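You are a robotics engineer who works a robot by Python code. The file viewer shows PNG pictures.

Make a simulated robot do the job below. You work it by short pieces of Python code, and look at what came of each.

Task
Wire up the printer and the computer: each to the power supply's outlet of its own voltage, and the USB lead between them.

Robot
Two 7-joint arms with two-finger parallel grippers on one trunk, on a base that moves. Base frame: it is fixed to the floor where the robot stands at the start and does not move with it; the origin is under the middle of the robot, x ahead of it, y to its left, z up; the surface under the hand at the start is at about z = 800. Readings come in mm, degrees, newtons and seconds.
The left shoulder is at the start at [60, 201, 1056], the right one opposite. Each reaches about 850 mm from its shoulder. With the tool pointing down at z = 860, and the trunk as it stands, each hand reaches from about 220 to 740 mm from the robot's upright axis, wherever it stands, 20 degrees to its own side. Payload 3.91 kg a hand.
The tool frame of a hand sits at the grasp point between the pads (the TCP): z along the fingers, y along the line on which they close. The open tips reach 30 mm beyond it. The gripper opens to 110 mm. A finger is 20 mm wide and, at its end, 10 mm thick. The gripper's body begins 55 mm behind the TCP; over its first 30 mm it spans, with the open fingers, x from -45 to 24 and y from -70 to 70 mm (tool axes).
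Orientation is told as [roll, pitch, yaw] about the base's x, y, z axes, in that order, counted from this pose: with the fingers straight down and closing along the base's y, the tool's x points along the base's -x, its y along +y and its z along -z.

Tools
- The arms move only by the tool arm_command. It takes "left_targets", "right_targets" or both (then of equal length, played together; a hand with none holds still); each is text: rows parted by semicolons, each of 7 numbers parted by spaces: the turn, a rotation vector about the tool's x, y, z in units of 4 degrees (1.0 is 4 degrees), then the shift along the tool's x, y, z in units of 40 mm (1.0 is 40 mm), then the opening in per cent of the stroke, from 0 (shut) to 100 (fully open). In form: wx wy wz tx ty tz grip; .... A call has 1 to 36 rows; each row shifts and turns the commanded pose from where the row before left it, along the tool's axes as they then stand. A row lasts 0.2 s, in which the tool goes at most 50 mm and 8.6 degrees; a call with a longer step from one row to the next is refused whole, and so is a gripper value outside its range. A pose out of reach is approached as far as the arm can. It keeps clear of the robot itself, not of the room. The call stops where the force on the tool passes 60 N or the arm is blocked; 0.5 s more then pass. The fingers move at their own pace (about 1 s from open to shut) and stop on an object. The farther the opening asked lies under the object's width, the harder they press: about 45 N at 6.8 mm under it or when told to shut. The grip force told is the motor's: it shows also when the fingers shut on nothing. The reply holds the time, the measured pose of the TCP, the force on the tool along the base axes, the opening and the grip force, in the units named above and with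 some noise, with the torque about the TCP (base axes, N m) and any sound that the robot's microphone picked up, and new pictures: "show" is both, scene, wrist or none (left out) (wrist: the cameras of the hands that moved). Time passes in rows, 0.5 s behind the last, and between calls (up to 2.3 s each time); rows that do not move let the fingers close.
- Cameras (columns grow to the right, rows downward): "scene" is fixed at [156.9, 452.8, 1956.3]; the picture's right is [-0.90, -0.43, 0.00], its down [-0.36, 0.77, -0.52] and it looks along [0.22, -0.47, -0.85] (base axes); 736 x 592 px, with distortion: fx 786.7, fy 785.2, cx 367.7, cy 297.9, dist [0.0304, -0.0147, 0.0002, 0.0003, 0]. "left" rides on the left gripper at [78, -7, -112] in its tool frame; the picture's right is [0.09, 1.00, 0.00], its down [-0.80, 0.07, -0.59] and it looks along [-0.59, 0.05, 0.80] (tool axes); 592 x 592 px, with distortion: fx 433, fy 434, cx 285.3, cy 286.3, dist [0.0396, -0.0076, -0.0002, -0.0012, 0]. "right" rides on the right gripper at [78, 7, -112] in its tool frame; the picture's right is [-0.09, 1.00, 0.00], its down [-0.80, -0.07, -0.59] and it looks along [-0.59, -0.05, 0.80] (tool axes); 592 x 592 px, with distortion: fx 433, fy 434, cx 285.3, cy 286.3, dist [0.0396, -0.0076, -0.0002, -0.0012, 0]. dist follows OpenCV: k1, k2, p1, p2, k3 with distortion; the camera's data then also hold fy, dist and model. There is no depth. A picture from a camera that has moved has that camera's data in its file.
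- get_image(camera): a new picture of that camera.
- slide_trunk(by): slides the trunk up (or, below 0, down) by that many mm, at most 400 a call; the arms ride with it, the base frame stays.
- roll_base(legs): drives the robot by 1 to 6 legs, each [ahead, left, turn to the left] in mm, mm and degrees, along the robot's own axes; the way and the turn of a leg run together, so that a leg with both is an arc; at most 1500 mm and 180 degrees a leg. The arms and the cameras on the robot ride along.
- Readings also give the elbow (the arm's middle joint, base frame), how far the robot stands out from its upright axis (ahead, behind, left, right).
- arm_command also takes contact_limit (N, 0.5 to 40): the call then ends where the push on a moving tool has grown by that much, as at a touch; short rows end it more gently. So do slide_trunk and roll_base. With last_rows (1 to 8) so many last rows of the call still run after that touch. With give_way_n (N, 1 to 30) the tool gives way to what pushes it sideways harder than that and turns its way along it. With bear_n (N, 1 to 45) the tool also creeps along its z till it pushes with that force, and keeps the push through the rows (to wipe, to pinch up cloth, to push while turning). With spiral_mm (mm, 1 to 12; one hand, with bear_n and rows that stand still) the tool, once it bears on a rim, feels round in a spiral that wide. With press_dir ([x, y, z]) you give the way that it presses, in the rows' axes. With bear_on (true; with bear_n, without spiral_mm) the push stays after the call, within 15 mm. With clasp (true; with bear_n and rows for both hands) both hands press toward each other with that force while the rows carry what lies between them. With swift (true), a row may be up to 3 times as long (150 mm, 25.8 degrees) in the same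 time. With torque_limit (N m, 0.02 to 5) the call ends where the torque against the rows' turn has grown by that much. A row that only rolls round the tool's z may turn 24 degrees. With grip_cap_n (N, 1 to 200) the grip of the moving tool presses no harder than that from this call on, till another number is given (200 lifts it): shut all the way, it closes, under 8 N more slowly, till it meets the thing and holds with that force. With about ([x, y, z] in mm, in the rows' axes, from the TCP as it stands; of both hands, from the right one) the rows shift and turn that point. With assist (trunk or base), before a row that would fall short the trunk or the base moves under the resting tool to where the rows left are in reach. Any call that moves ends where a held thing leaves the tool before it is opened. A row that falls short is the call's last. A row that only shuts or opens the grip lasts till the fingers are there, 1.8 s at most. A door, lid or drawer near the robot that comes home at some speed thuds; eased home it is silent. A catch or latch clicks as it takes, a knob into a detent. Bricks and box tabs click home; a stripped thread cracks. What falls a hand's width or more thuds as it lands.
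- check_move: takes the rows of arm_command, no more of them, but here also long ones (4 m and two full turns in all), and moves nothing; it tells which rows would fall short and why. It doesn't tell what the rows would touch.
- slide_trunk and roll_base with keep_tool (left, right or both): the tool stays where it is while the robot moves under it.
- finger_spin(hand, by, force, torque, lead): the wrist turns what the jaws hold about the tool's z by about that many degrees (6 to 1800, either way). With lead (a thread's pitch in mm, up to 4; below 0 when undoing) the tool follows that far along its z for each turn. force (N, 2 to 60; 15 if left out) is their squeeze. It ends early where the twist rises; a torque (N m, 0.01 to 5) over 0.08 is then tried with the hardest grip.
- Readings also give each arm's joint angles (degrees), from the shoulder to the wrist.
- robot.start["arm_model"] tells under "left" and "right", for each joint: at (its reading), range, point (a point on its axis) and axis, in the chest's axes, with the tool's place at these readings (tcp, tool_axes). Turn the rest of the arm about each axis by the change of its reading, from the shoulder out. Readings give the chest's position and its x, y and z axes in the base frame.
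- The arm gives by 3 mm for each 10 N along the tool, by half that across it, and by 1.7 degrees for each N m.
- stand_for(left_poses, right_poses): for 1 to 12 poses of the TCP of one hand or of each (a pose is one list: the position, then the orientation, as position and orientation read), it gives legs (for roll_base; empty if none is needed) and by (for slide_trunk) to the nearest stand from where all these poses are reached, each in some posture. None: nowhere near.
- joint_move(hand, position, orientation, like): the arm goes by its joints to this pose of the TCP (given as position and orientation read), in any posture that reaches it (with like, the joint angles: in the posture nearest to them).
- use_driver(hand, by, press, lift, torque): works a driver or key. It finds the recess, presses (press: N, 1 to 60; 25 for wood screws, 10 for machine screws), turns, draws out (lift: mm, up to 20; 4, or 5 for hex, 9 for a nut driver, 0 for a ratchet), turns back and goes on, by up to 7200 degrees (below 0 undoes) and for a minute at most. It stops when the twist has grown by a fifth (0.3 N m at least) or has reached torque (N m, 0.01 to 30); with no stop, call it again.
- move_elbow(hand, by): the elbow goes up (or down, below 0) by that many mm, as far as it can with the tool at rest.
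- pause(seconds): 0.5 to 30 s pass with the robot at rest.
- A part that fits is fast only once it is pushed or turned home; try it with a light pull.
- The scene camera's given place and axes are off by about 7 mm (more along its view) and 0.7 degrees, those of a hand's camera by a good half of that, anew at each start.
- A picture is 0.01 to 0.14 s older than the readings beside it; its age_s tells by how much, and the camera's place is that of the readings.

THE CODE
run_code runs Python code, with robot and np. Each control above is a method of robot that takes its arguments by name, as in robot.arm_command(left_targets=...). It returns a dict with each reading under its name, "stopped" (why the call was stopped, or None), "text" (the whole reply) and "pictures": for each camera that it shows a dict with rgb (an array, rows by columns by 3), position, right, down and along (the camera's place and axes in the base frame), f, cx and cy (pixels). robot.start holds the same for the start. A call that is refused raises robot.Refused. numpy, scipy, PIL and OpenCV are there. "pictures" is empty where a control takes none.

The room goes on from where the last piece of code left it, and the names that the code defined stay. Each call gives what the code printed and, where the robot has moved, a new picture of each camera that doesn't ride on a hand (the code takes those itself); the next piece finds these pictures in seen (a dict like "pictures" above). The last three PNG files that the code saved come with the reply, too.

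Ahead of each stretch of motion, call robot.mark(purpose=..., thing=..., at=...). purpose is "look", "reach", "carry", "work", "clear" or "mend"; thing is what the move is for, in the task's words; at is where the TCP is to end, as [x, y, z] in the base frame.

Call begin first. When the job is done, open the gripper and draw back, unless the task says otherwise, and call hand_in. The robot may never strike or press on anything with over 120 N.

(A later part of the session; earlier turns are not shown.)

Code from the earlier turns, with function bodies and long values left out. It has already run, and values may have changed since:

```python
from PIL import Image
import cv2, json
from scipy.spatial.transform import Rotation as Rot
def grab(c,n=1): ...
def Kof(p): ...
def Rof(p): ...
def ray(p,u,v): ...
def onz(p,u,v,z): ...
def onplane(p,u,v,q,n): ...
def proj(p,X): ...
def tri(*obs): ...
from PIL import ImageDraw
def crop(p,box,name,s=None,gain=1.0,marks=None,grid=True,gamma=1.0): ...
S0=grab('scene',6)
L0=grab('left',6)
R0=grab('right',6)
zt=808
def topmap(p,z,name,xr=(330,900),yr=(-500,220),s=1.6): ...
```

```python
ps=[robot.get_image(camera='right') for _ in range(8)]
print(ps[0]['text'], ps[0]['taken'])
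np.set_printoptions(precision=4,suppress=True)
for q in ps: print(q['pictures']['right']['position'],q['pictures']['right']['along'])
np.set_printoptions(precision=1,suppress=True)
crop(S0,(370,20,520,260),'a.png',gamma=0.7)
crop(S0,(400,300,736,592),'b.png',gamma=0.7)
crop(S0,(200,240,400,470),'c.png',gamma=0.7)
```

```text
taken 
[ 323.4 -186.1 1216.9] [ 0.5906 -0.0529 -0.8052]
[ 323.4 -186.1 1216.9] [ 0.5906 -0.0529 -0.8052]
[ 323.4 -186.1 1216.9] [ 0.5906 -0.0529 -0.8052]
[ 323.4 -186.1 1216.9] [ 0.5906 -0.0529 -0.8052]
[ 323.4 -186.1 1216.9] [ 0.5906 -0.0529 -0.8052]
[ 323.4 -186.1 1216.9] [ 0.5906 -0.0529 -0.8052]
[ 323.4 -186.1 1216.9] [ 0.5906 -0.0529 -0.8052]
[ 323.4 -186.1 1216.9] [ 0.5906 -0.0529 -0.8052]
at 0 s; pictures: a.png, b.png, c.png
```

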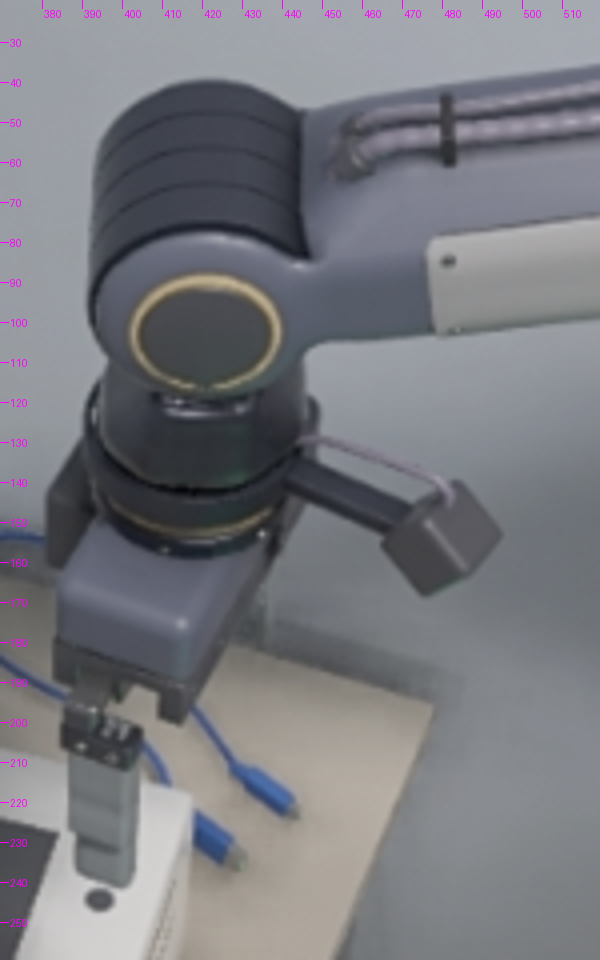

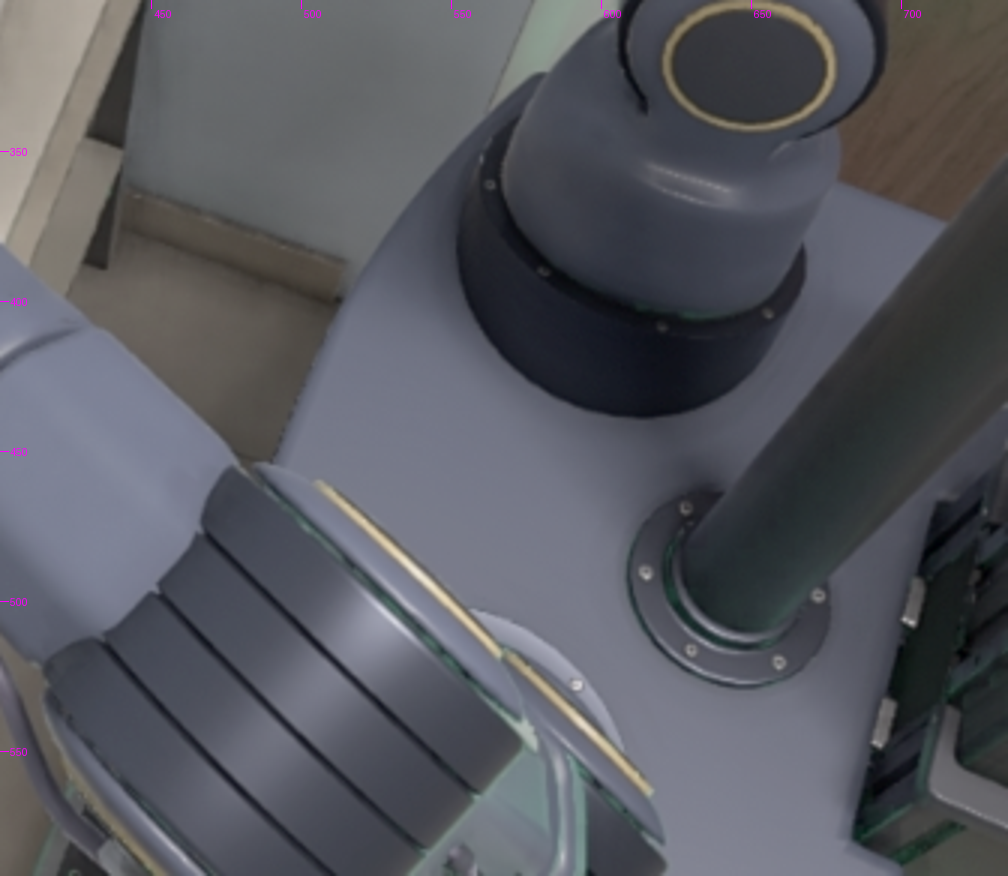

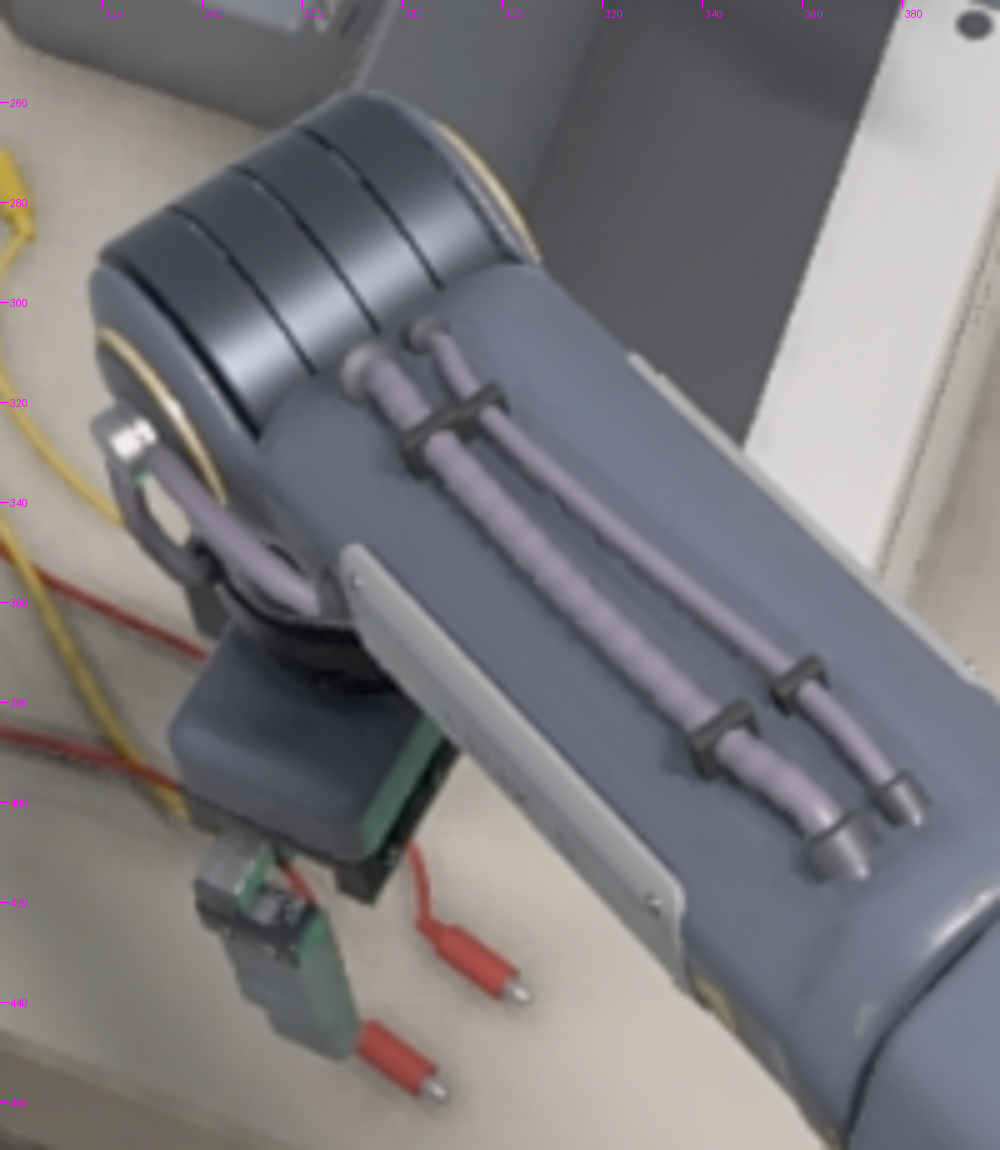

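```python
print('baseboard',onz(S0,443,376,0),onz(S0,512,400,0))
print('wall end', onplane(S0,578,300,(0,-490,0),(0.057,1,0)),onplane(S0,672,75,(0,-490,0),(0.057,1,0)))
print('platform',[onz(S0,u,v,880) for u,v in [(492,452),(510,405),(530,370),(578,324)]])
def tool_R(rpy):
    return Rot.from_euler('xyz',rpy,degrees=True).as_matrix()@np.diag([-1.,1,-1])
Rr=tool_R(robot.start['right_orientation']);Pr=np.array(robot.start['right_position'])
def ctool(p,P,R):
    q=dict(p);q['position']=R.T@(p['position']-P)
    for k in ['right','down','along']:q[k]=R.T@p[k]
    return q
print(ctool(R0,Pr,Rr)['position'])
Sr=ctool(S0,Pr,Rr)
print('finger tip corners pred',proj(Sr,[(-10,65,30),(10,65,30)]),'seen (389,238),(403,241)')
print('cam pred',proj(Sr,[(78,7,-112)]),'wrist',proj(Sr,[(0,0,-205)]))
for n,(u,v) in dict(railbL=(383,189),railbR=(415,200),railtL=(383,180),railtR=(416,189),bodytL=(383,168),bodytR=(415,174),ftL=(389,238),ftR=(403,241)).items():
    print(n,onplane(Sr,u,v,(0,65,0),(0,1,0)))
for n,(u,v) in dict(c1=(465,154),c2=(476,168),c3=(495,153),c4=(484,139)).items():
    print(n,onplane(Sr,u,v,(0,15,0),(0,1,0)))
for n,(u,v) in dict(l=(391,125),r=(449,125),wl=(392,80),wt=(420,39),wb=(420,117),sb1=(381,142),sb2=(381,160)).items():
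    print(n,onplane(Sr,u,v,(0,0,0),(0,1,0)))
Lt=ctool(L0,np.array(robot.start['left_position']),tool_R(robot.start['left_orientation']))
print('rail end', onplane(Lt,578,397,(24,0,0),(1,0,0)), onplane(Lt,0,365,(24,0,0),(1,0,0)))
crop(L0,(380,200,592,420),'a.png',gamma=0.6)
crop(L0,(0,180,212,400),'b.png',gamma=0.6)
crop(R0,(190,190,400,380),'c.png',gamma=0.7)
```

```text
baseboard [ 373.2 -489.6    0. ] [ 177.9 -502.9    0. ]
wall end [ 125.4 -497.1  565.4] [ 132.4 -497.5 1170.4]
platform [array([166.9,  15.6, 880. ]), array([168.4, -64.1, 880. ]), array([ 160.7, -131.4,  880. ]), array([ 119.2, -239.8,  880. ])]
[  79.9    5.8 -109.9]
finger tip corners pred [[379.4 238.6]
 [392.7 243.6]] seen (389,238),(403,241)
cam pred [[465.4 160.8]] wrist [[413.   80.8]]
railbL [ -6.2  65.  -78.6]
railbR [ 37.4  65.  -79.8]
railtL [ -6.5  65.  -95.8]
railtR [  37.6   65.  -101.2]
bodytL [  -6.9   65.  -118.1]
bodytR [  34.8   65.  -127.7]
ftL [ 4.3 65.  20.3]
ftR [24.9 65.  15.1]
c1 [  78.3   15.  -132.6]
c2 [  94.5   15.  -115.2]
c3 [ 113.8   15.  -151.1]
c4 [  97.9   15.  -167.5]
l [ -25.7    0.  -121.8]
r [  49.4    0.  -154.9]
wl [ -26.3    0.  -195.8]
wt [   5.1    0.  -266.7]
wb [  11.9    0.  -152. ]
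sb1 [-39.    0.  -84.9]
sb2 [-38.5   0.  -50.4]
rail end [ 24.   47.3 -63.3] [ 24.  -46.1 -63.6]
at 0 s; pictures: a.png, b.png, c.png
```

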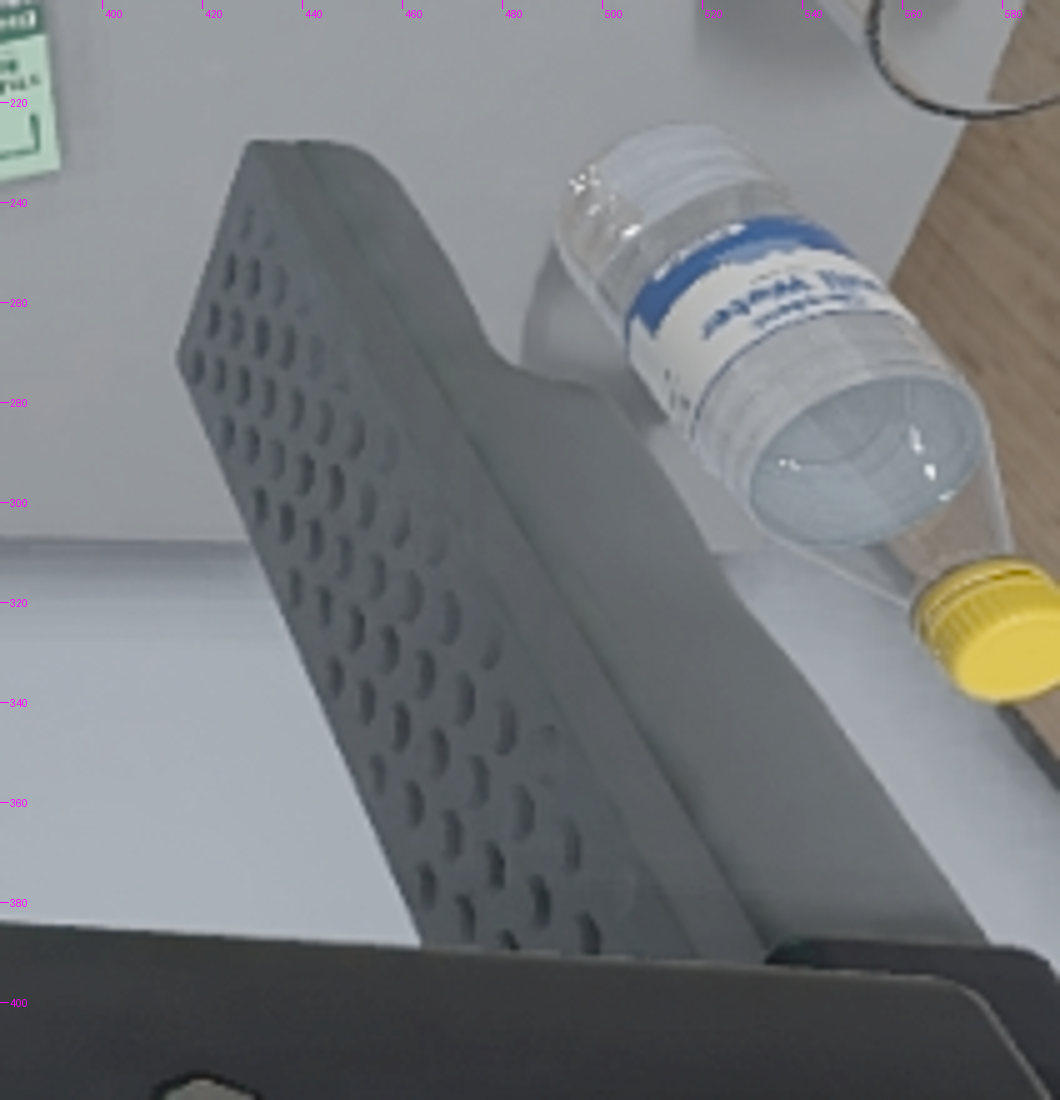

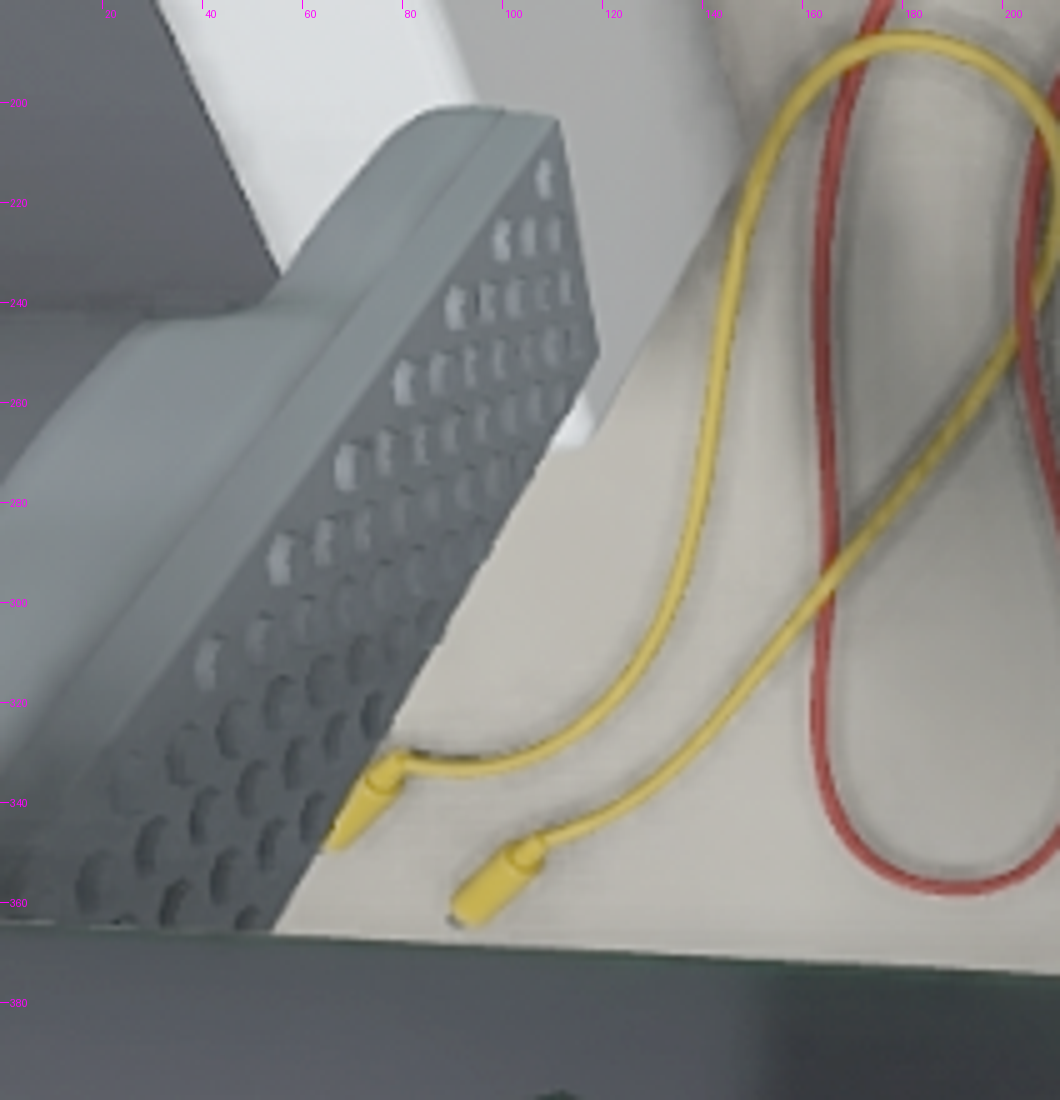

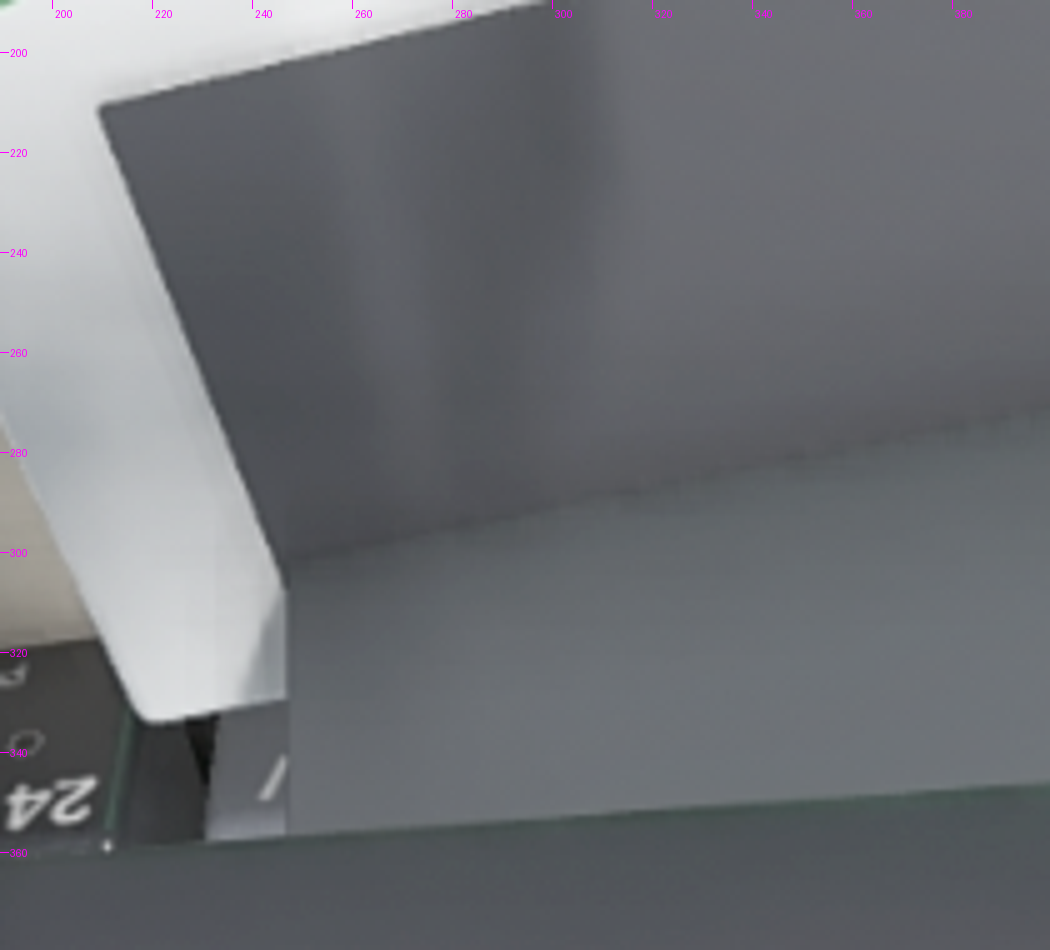

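```python
def nomcam(side):
    s=-1 if side=='left' else 1
    p=ctool(L0 if side=='left' else R0,np.array(robot.start[side+'_position']),tool_R(robot.start[side+'_orientation']))
    return p
np.set_printoptions(precision=4,suppress=True)
for s in ['left','right']:
    p=nomcam(s);print(p['position'],p['right'],p['down'],p['along'])
np.set_printoptions(precision=1,suppress=True)
CN={}
for s,sg in [('left',-1),('right',1)]:
    p=nomcam(s);p['position']=np.array([78,7.*sg,-112]);CN[s]=p
    print(s,proj(p,[(10,55,30),(-10,55,30),(10,-55,30),(-10,-55,30)]))
crop(R0,(410,170,500,280),'a.png',gamma=0.7)
crop(R0,(70,200,160,300),'b.png',gamma=0.7)
crop(S0,(250,150,350,270),'c.png',gamma=0.7)
```

```text
[  77.9943   -6.5942 -111.2527] [ 0.0872  0.9962 -0.0021] [-0.8009  0.0688 -0.5948] [-0.5925  0.0536  0.8038]
[  79.8814    5.8473 -109.8711] [-0.0917  0.9958 -0.0024] [-0.8007 -0.0751 -0.5943] [-0.5919 -0.0525  0.8043]
left [[438.4 215.1]
 [423.  261.3]
 [129.9 190.3]
 [136.8 240.2]]
right [[439.1 189.9]
 [432.6 239.7]
 [130.9 216.3]
 [146.6 262.5]]
at 0 s; pictures: a.png, b.png, c.png
```

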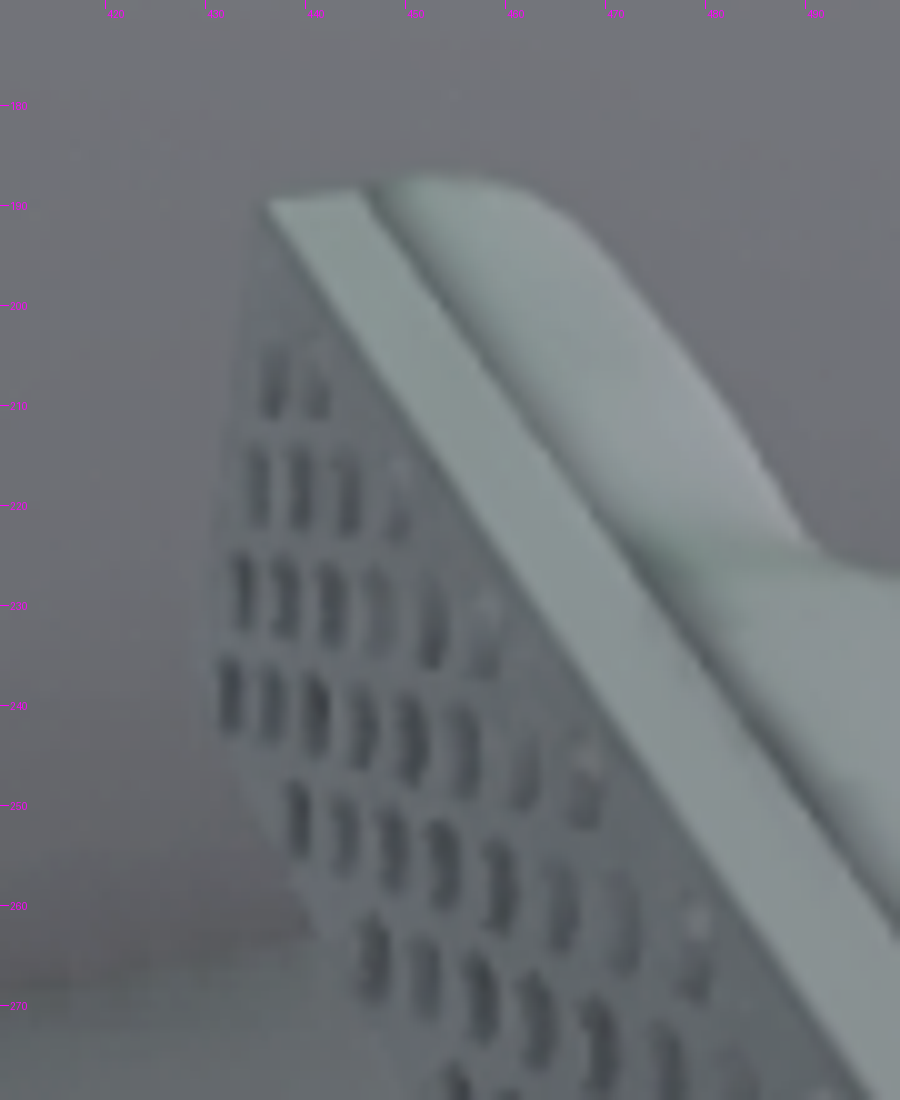

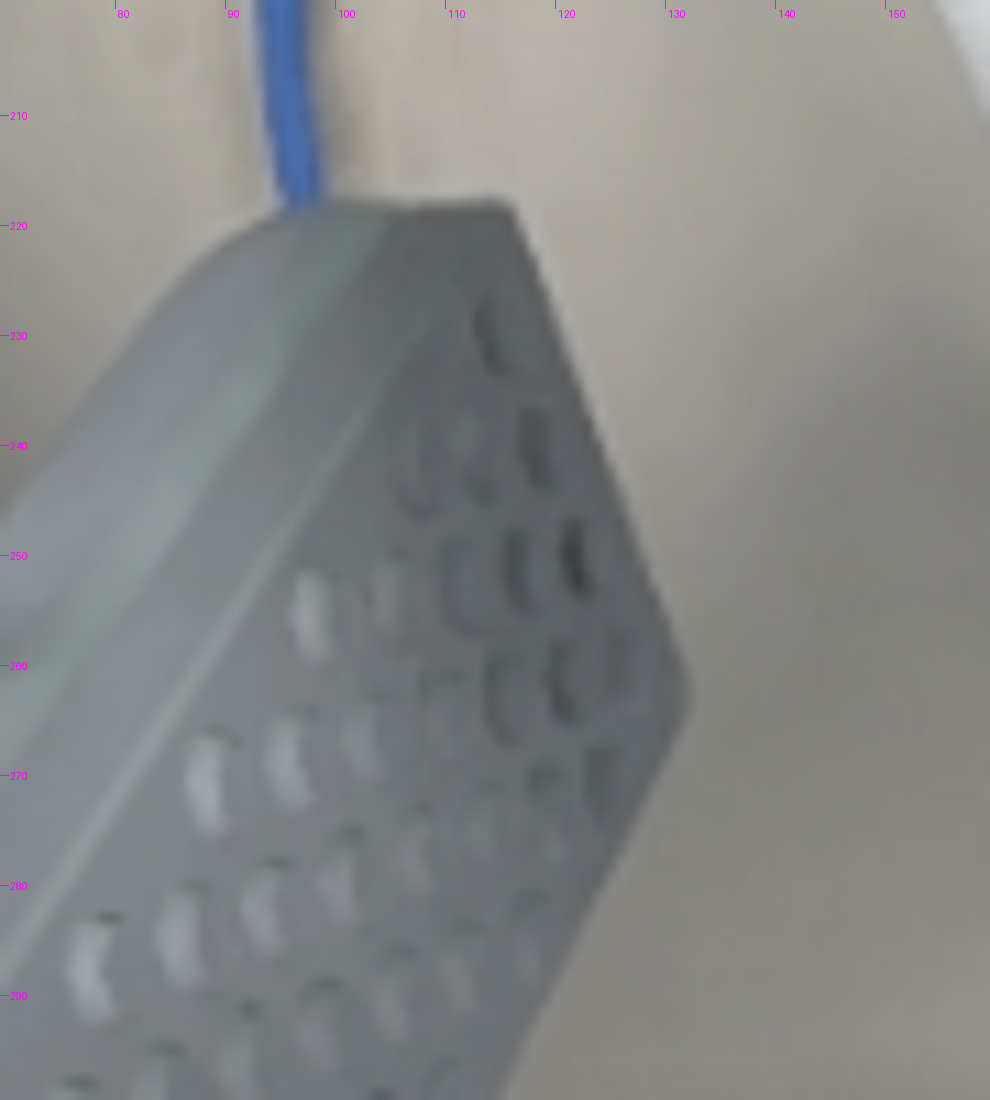

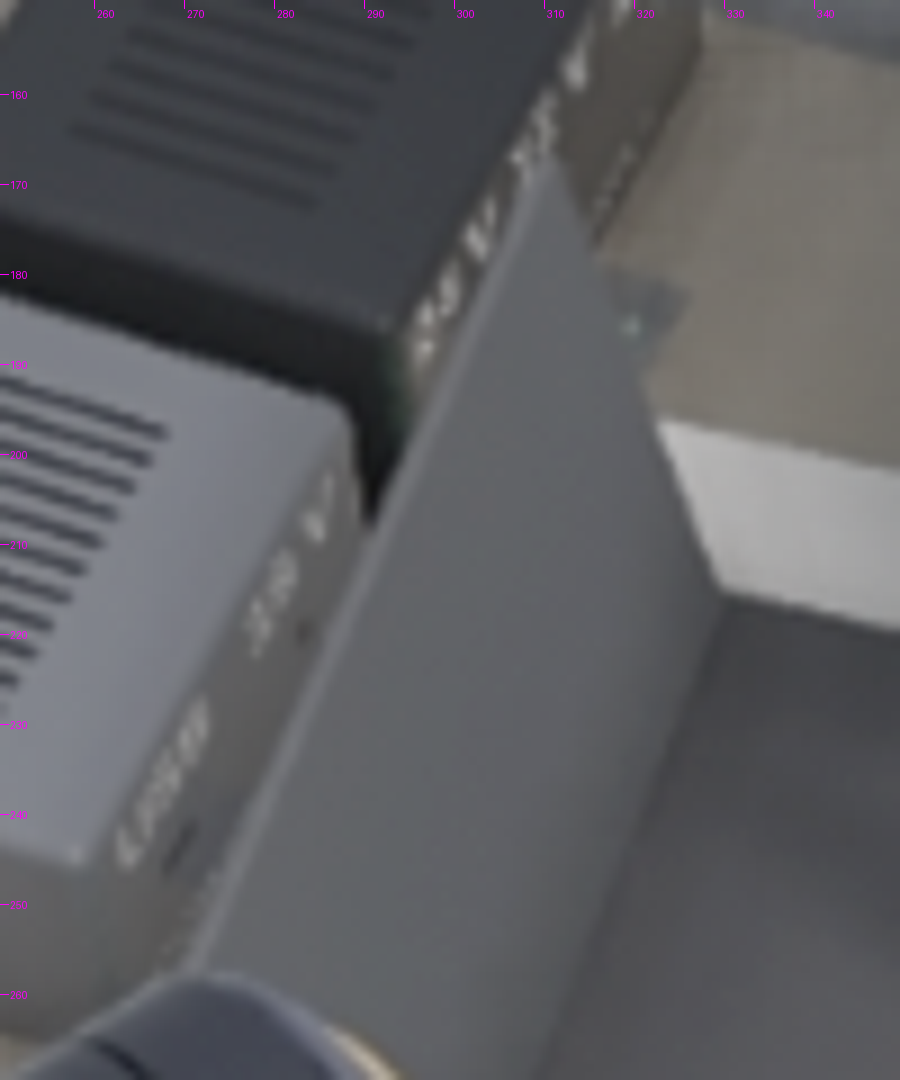

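```python
from scipy.optimize import least_squares
from scipy.interpolate import splprep, splev
def plen(P):
    P=np.array(P);t,u=splprep(P.T,s=0);Q=np.array(splev(np.linspace(0,1,300),t)).T
    return np.linalg.norm(np.diff(Q,axis=0),axis=1).sum()
red=[(209,151),(188,162),(172,187),(164,225),(165,290),(164,330),(172,350),(190,357),(210,349),(218,325),(213,285),(205,245),(210,200),(228,173),(249,162)]
yel=[(108,347),(130,336),(150,314),(166,295),(190,265),(205,241),(212,215),(203,197),(182,188),(162,197),(148,225),(141,272),(131,309),(110,329),(80,332)]
print('red',plen([onz(L0,u,v,810) for u,v in red]),'yel',plen([onz(L0,u,v,810) for u,v in yel]))
print('red body w',np.linalg.norm(onz(L0,208,125,812)-onz(L0,221,128,812)),'yel body w',np.linalg.norm(onz(L0,94.5,353.5,812)-onz(L0,101,360.5,812)))
crop(L0,(140,170,240,310),'a.png',gamma=0.7)
crop(S0,(340,130,460,250),'b.png',gamma=0.7)
crop(R0,(0,90,150,290),'c.png',gamma=0.7)
```

```text
red 618.2011378000896 yel 559.9788143110732
red body w 11.775953979284656 yel body w 13.856194193530248
at 0 s; pictures: a.png, b.png, c.png
```

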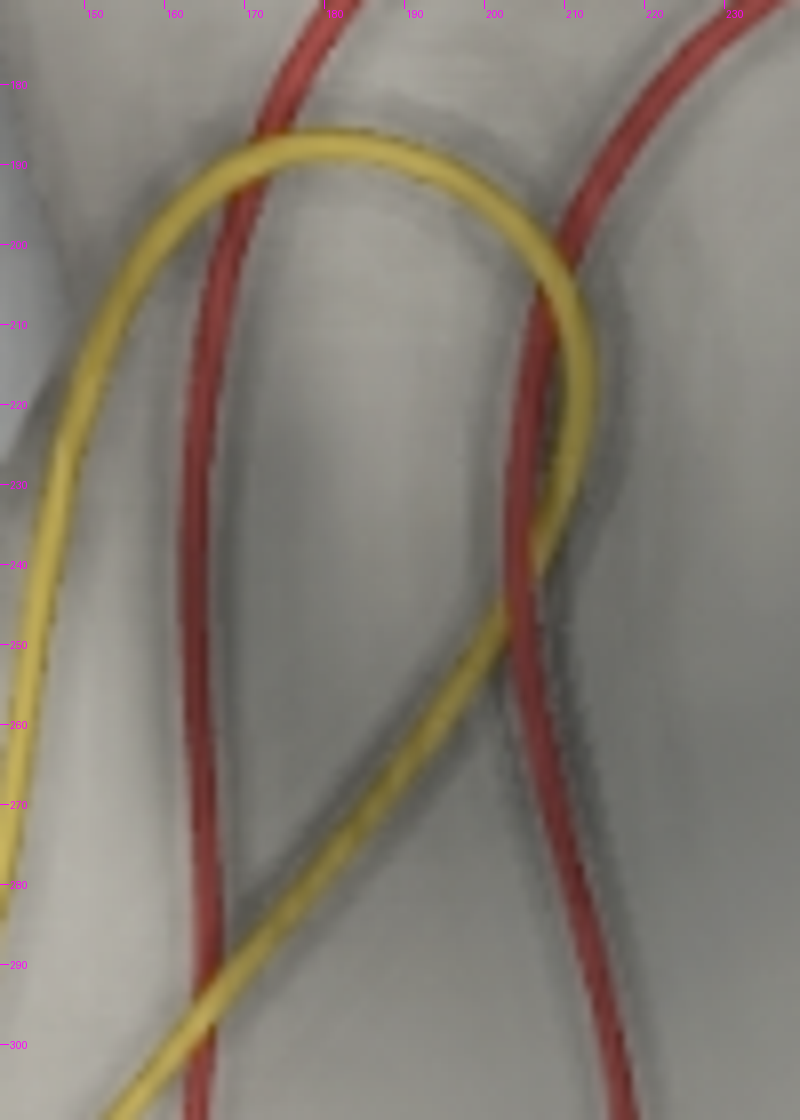

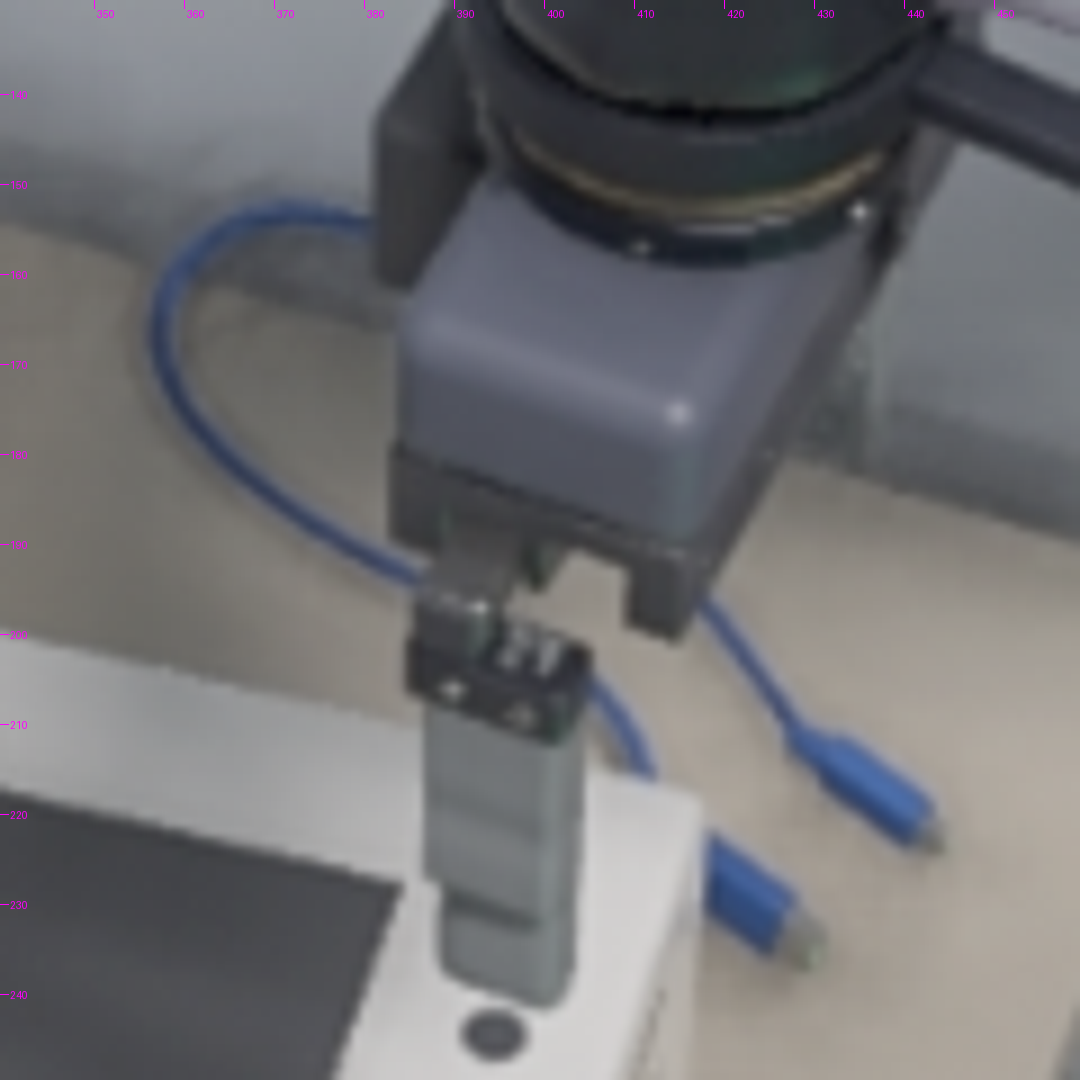

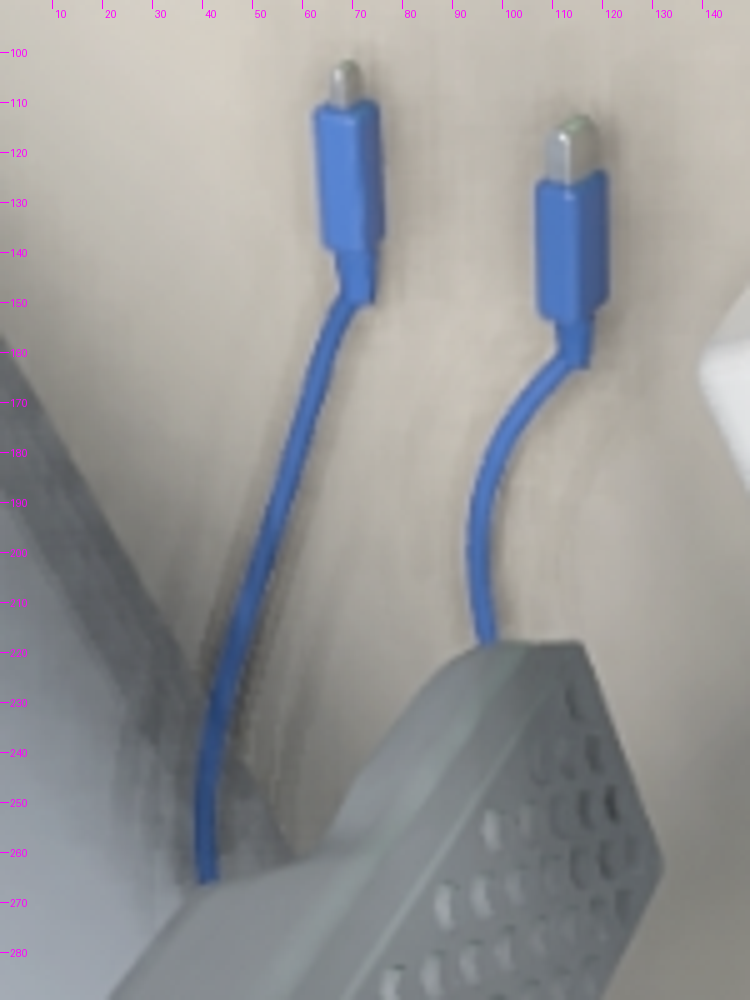

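```python
X,e=tri((S0,92,457),(L0,304,305));print('side table far corner',X,e, 'near',onz(S0,371,573,X[2]))
print('floor seen next to platform',[onz(S0,u,v,0) for u,v in [(490,450),(510,402)]], onz(S0,408,580,0))
print('blue',plen([onz(S0,u,v,812) for u,v in [(414,219),(410,210),(403,203),(386,194),(366,181),(357.5,166),(362,156),(372,153),(385,157),(403,175),(418,197),(428,211)]]))
AM=robot.start['arm_model']
def fk(side,q,chest=(2,0,1056.1),head=0):
    m=AM[side];R=np.eye(3);t=np.zeros(3);pts=[];axs=[]
    for i in range(7):
        a=np.array(m['axis'][i]);a=a/np.linalg.norm(a);p=np.array(m['point'][i])
        pts.append(R@p+t);axs.append(R@a)
        Ri=Rot.from_rotvec(a*np.radians(q[i]-m['at'][i])).as_matrix()
        t=R@(p-Ri@p)+t;R=R@Ri
    H=Rot.from_euler('z',head,degrees=True).as_matrix()
    P=H@(R@np.array(m['tcp'])+t)+chest;Rt=H@R@np.array(m['tool_axes']).T
    return P,Rt,np.array(pts)@H.T+chest,np.array(axs)@H.T
def ik(side,P,R,q0=None,chest=(2,0,1056.1),head=0,w=0.02):
    m=AM[side];q0=np.array(m['at'] if q0 is None else q0,float);lo,hi=np.array(m['range']).T
    def f(q):
        p,r,_,_=fk(side,q,chest,head)
        return np.r_[p-P,200*Rot.from_matrix(r@R.T).as_rotvec(),w*(q-q0)]
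    s=least_squares(f,np.clip(q0,lo+2.1,hi-2.1),bounds=(lo+2,hi-2))
    return s.x,np.linalg.norm(s.fun[:6])
def Rz(a): return Rot.from_euler('z',a,degrees=True).as_matrix()
def Ry(a): return Rot.from_euler('y',a,degrees=True).as_matrix()
def Rx(a): return Rot.from_euler('x',a,degrees=True).as_matrix()
D0=np.diag([-1.,1,-1])
def gripR(yaw,lean=0,roll=0,flip=False):
    # plug points along yaw; lean>0: hand's top leans toward the plug's tip; roll>0: top leans to the plug's right; flip: camera on the tip's side
    return Rz(yaw)@Rx(roll)@Ry(lean)@(Rz(180) if flip else np.eye(3))@D0
def tcp_for(G,R,dz=24,dx=0): return np.array(G,float)-R@np.array([dx,0,dz])
poses={
 'prn24':('right',(375,-175,845),gripR(8.5,-15)),
 'prnUSB':('right',(388,-262,845),gripR(8.5,-15)),
 'pickC':('right',(425,-388,811),gripR(160,0)),
 'pickA':('right',(443,-356,812),gripR(160,8,-8,True)),
 'cUSB':('right',(636,-187,845),gripR(3,8,0,True)),
 'c19':('right',(640,-245,845),gripR(3,0,22)),
 'p24':('right',(645,-330,845),gripR(3,0,0)),
 'p19':('right',(650,-412,845),gripR(3,-20,-25)),
 'pickY1':('right',(770,-68,812),gripR(-38,-15)),
 'pickY2':('right',(745,-98,812),gripR(-38,0)),
 'pickRA':('right',(468,88,812),gripR(172,0)),
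 'pickRB':('right',(530,120,812),gripR(178,0)),
 'pinch':('left',(690,125,812),gripR(0,0)),
}
for dx in [0,80,120]:
    print('dx',dx)
    for n,(s,G,R) in poses.items():
        P=tcp_for(G,R);best=None
        for j7 in (-140,0,140):
            q0=np.array(AM[s]['at']);q0[6]=j7
            q,e=ik(s,P,R,q0,chest=(2+dx,0,1056.1))
            if best is None or e<best[1]-0.3: best=(q,e)
        q,e=best
        print(n,q.round(0),round(e,1),'elbow',fk(s,q,(2+dx,0,1056.1))[2][3].round(0))
```

```text
side table far corner [802.3 218.7 633.8] [4.7, 4.7] near [274.3 191.8 633.8]
floor seen next to platform [array([ 181.7, -344.7,    0. ]), array([ 180.8, -495. ,    0. ])] [244.1  43.6   0. ]
blue 397.25162108013933
dx 0
prn24 [-42.  36. -44. 134.  48.   7. -51.] 0.0 elbow [ 208. -168. 1359.]
prnUSB [-23.  30. -43. 130.  37.  11. -58.] 0.0 elbow [ 215. -239. 1355.]
pickC [  27.   35.    1.  102.  -31.   38. -163.] 0.0 elbow [ 233. -380. 1286.]
pickA [ 23.  33.  -5. 108. -16.  24.   6.] 0.0 elbow [ 231. -366. 1297.]
cUSB [   2.   70.   13.   42.  -32.   81. -170.] 0.0 elbow [ 377. -254. 1162.]
c19 [  8.  64.  -9.  46.  10.  72. -19.] 0.0 elbow [ 361. -294. 1181.]
p24 [  4.  63. -19.  46.  -3.  68. -14.] 0.0 elbow [ 362. -274. 1192.]
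p19 [-14.  64. -53.  73.  17.  24. -28.] 0.0 elbow [ 355. -185. 1221.]
pickY1 [ -15.   97.  -86.    4. -125.  -72. -128.] 24.7 elbow [ 385. -108. 1047.]
pickY2 [  -9.   94.  -80.    4. -120.  -81. -135.] 29.9 elbow [ 393. -141. 1054.]
pickRA [ -30.   66.    6.   80.  -29.   50. -118.] 0.0 elbow [ 328. -107. 1240.]
pickRB [ -28.   75.    8.   58.  -28.   61. -130.] 0.0 elbow [ 348.  -84. 1191.]
pinch [-10.  82. -17.  25.  -3.  75.   8.] 0.0 elbow [ 390.  165. 1119.]
dx 80
prn24 [  29.   28.   39.  149. -100.   36.   90.] 0.1 elbow [ 281. -376. 1309.]
prnUSB [-17.  20. -39. 144.  44.   1. -73.] 0.0 elbow [ 248. -279. 1367.]
pickC [  31.   27.   -2.  117.  -34.   29. -164.] 0.0 elbow [ 273. -378. 1312.]
pickA [ 28.  26.  -6. 122. -17.  16.   1.] 0.0 elbow [ 270. -371. 1319.]
cUSB [   3.   55.    9.   71.  -30.   67. -163.] 0.0 elbow [ 418. -280. 1233.]
c19 [  3.  51. -18.  74.  18.  60. -27.] 0.0 elbow [ 403. -288. 1251.]
p24 [ -4.  52. -31.  74.   5.  54. -21.] 0.0 elbow [ 406. -254. 1259.]
p19 [-20.  58. -57.  94.  33.  14. -47.] 0.0 elbow [ 408. -171. 1260.]
pickY1 [ -33.   89.  -64.   42. -142.  -61. -138.] 0.1 elbow [ 425.  -32. 1124.]
pickY2 [ -24.   85.  -57.   39. -141.  -73. -145.] 0.1 elbow [ 447.  -83. 1134.]
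pickRA [ -36.   60.    4.   96.  -29.   41. -108.] 0.0 elbow [ 376.  -97. 1275.]
pickRB [ -33.   67.    7.   78.  -30.   51. -120.] 0.0 elbow [ 403.  -87. 1237.]
pinch [-24.  69. -35.  63.  15.  57.  -0.] 0.0 elbow [ 430.  124. 1213.]
dx 120
prn24 [  2.  22.  11. 150. -88.  24.  85.] 22.9 elbow [ 305. -313. 1350.]
prnUSB [ 37.  12.  16. 150. -98.  14.  62.] 3.8 elbow [ 237. -355. 1352.]
pickC [  33.   24.   -5.  124.  -35.   25. -165.] 0.0 elbow [ 294. -376. 1323.]
pickA [ 33.  22.  -5. 129. -17.  12.  -2.] 0.0 elbow [ 288. -373. 1327.]
cUSB [   3.   50.    9.   83.  -31.   61. -160.] 0.0 elbow [ 439. -290. 1256.]
c19 [  1.  46. -21.  84.  20.  55. -31.] 0.0 elbow [ 425. -286. 1274.]
p24 [ -8.  48. -35.  84.   8.  48. -24.] 0.0 elbow [ 428. -247. 1282.]
p19 [-21.  53. -56. 103.  40.   8. -58.] 0.0 elbow [ 432. -180. 1281.]
pickY1 [ -40.   84.  -60.   58. -144.  -54. -141.] 0.0 elbow [ 439.  -11. 1161.]
pickY2 [ -30.   78.  -52.   56. -145.  -64. -148.] 0.0 elbow [ 467.  -70. 1179.]
pickRA [ -41.   58.    3.  102.  -29.   37. -104.] 0.0 elbow [ 397.  -87. 1289.]
pickRB [ -36.   65.    7.   86.  -30.   47. -115.] 0.0 elbow [ 428.  -83. 1254.]
pinch [-29.  66. -39.  75.  20.  51.  -4.] 0.0 elbow [ 449.  107. 1239.]
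at 0 s; pictures: none, as the robot has not moved
```

```python
crop(S0,(300,420,500,592),'a.png',gamma=0.55,marks=proj(S0,[(287,0,0),(287,0,250),(240,0,250),(200,0,250)]))
crop(R0,(0,0,330,90),'b.png',gamma=0.7)
print(robot.start['text'])
for n in ['pickY1','pickY2','cUSB']:
    s,G,R=poses[n];P=tcp_for(G,R)
    rpy=Rot.from_matrix(R@D0).as_euler('xyz',degrees=True)
    r=robot.stand_for(right_poses=[list(map(float,np.r_[P,rpy]))]);print(n,r['text'] if 'text' in r else r)
```

```text
clock: 0.0
left_position: [420.1, 148.9, 1104.5]
left_orientation: [-0.1, 0.1, 0.0]
left_contact_force: [0.2, 1.2, 1.1]
left_wrist_torque: [0.0, -0.05, 0.01]
left_gripper_width: 109.9
left_grasp_force: 0.0
left_joint angles: [-21.8, 15.4, -1.2, 94.3, -18.8, 78.3, 25.8]
left_elbow: [144.0, 283.0, 1372.9]
right_position: [403.1, -192.0, 1106.9]
right_orientation: [-0.1, 0.1, 0.1]
right_contact_force: [0.3, 0.0, 0.8]
right_wrist_torque: [0.0, -0.01, -0.01]
right_gripper_width: 109.7
right_grasp_force: 0.1
right_joint angles: [-6.8, 9.9, 10.5, 98.2, -21.3, 79.0, 22.6]
right_elbow: [117.7, -308.9, 1372.6]
trunk travel left (down, up): [-500.0, 90.0]
robot x, y, heading: [-3.4, -0.7, -0.0]
stands out: [470.0, 287.0, 352.0, 381.0]
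chest position: [2.0, -0.0, 1056.1]
chest axes: [[1.0, 0.0, -0.0015], [0.0, 1.0, 0.0001], [0.0015, -0.0001, 1.0]]
pickY1 legs: [[0.0, 0.0, 60.0]]
by: 0.0
pickY2 legs: [[0.0, 0.0, 60.0]]
by: 0.0
cUSB legs: [[0.0, 0.0, 30.0]]
by: 0.0
at 0 s; pictures: scene, a.png, b.png
```

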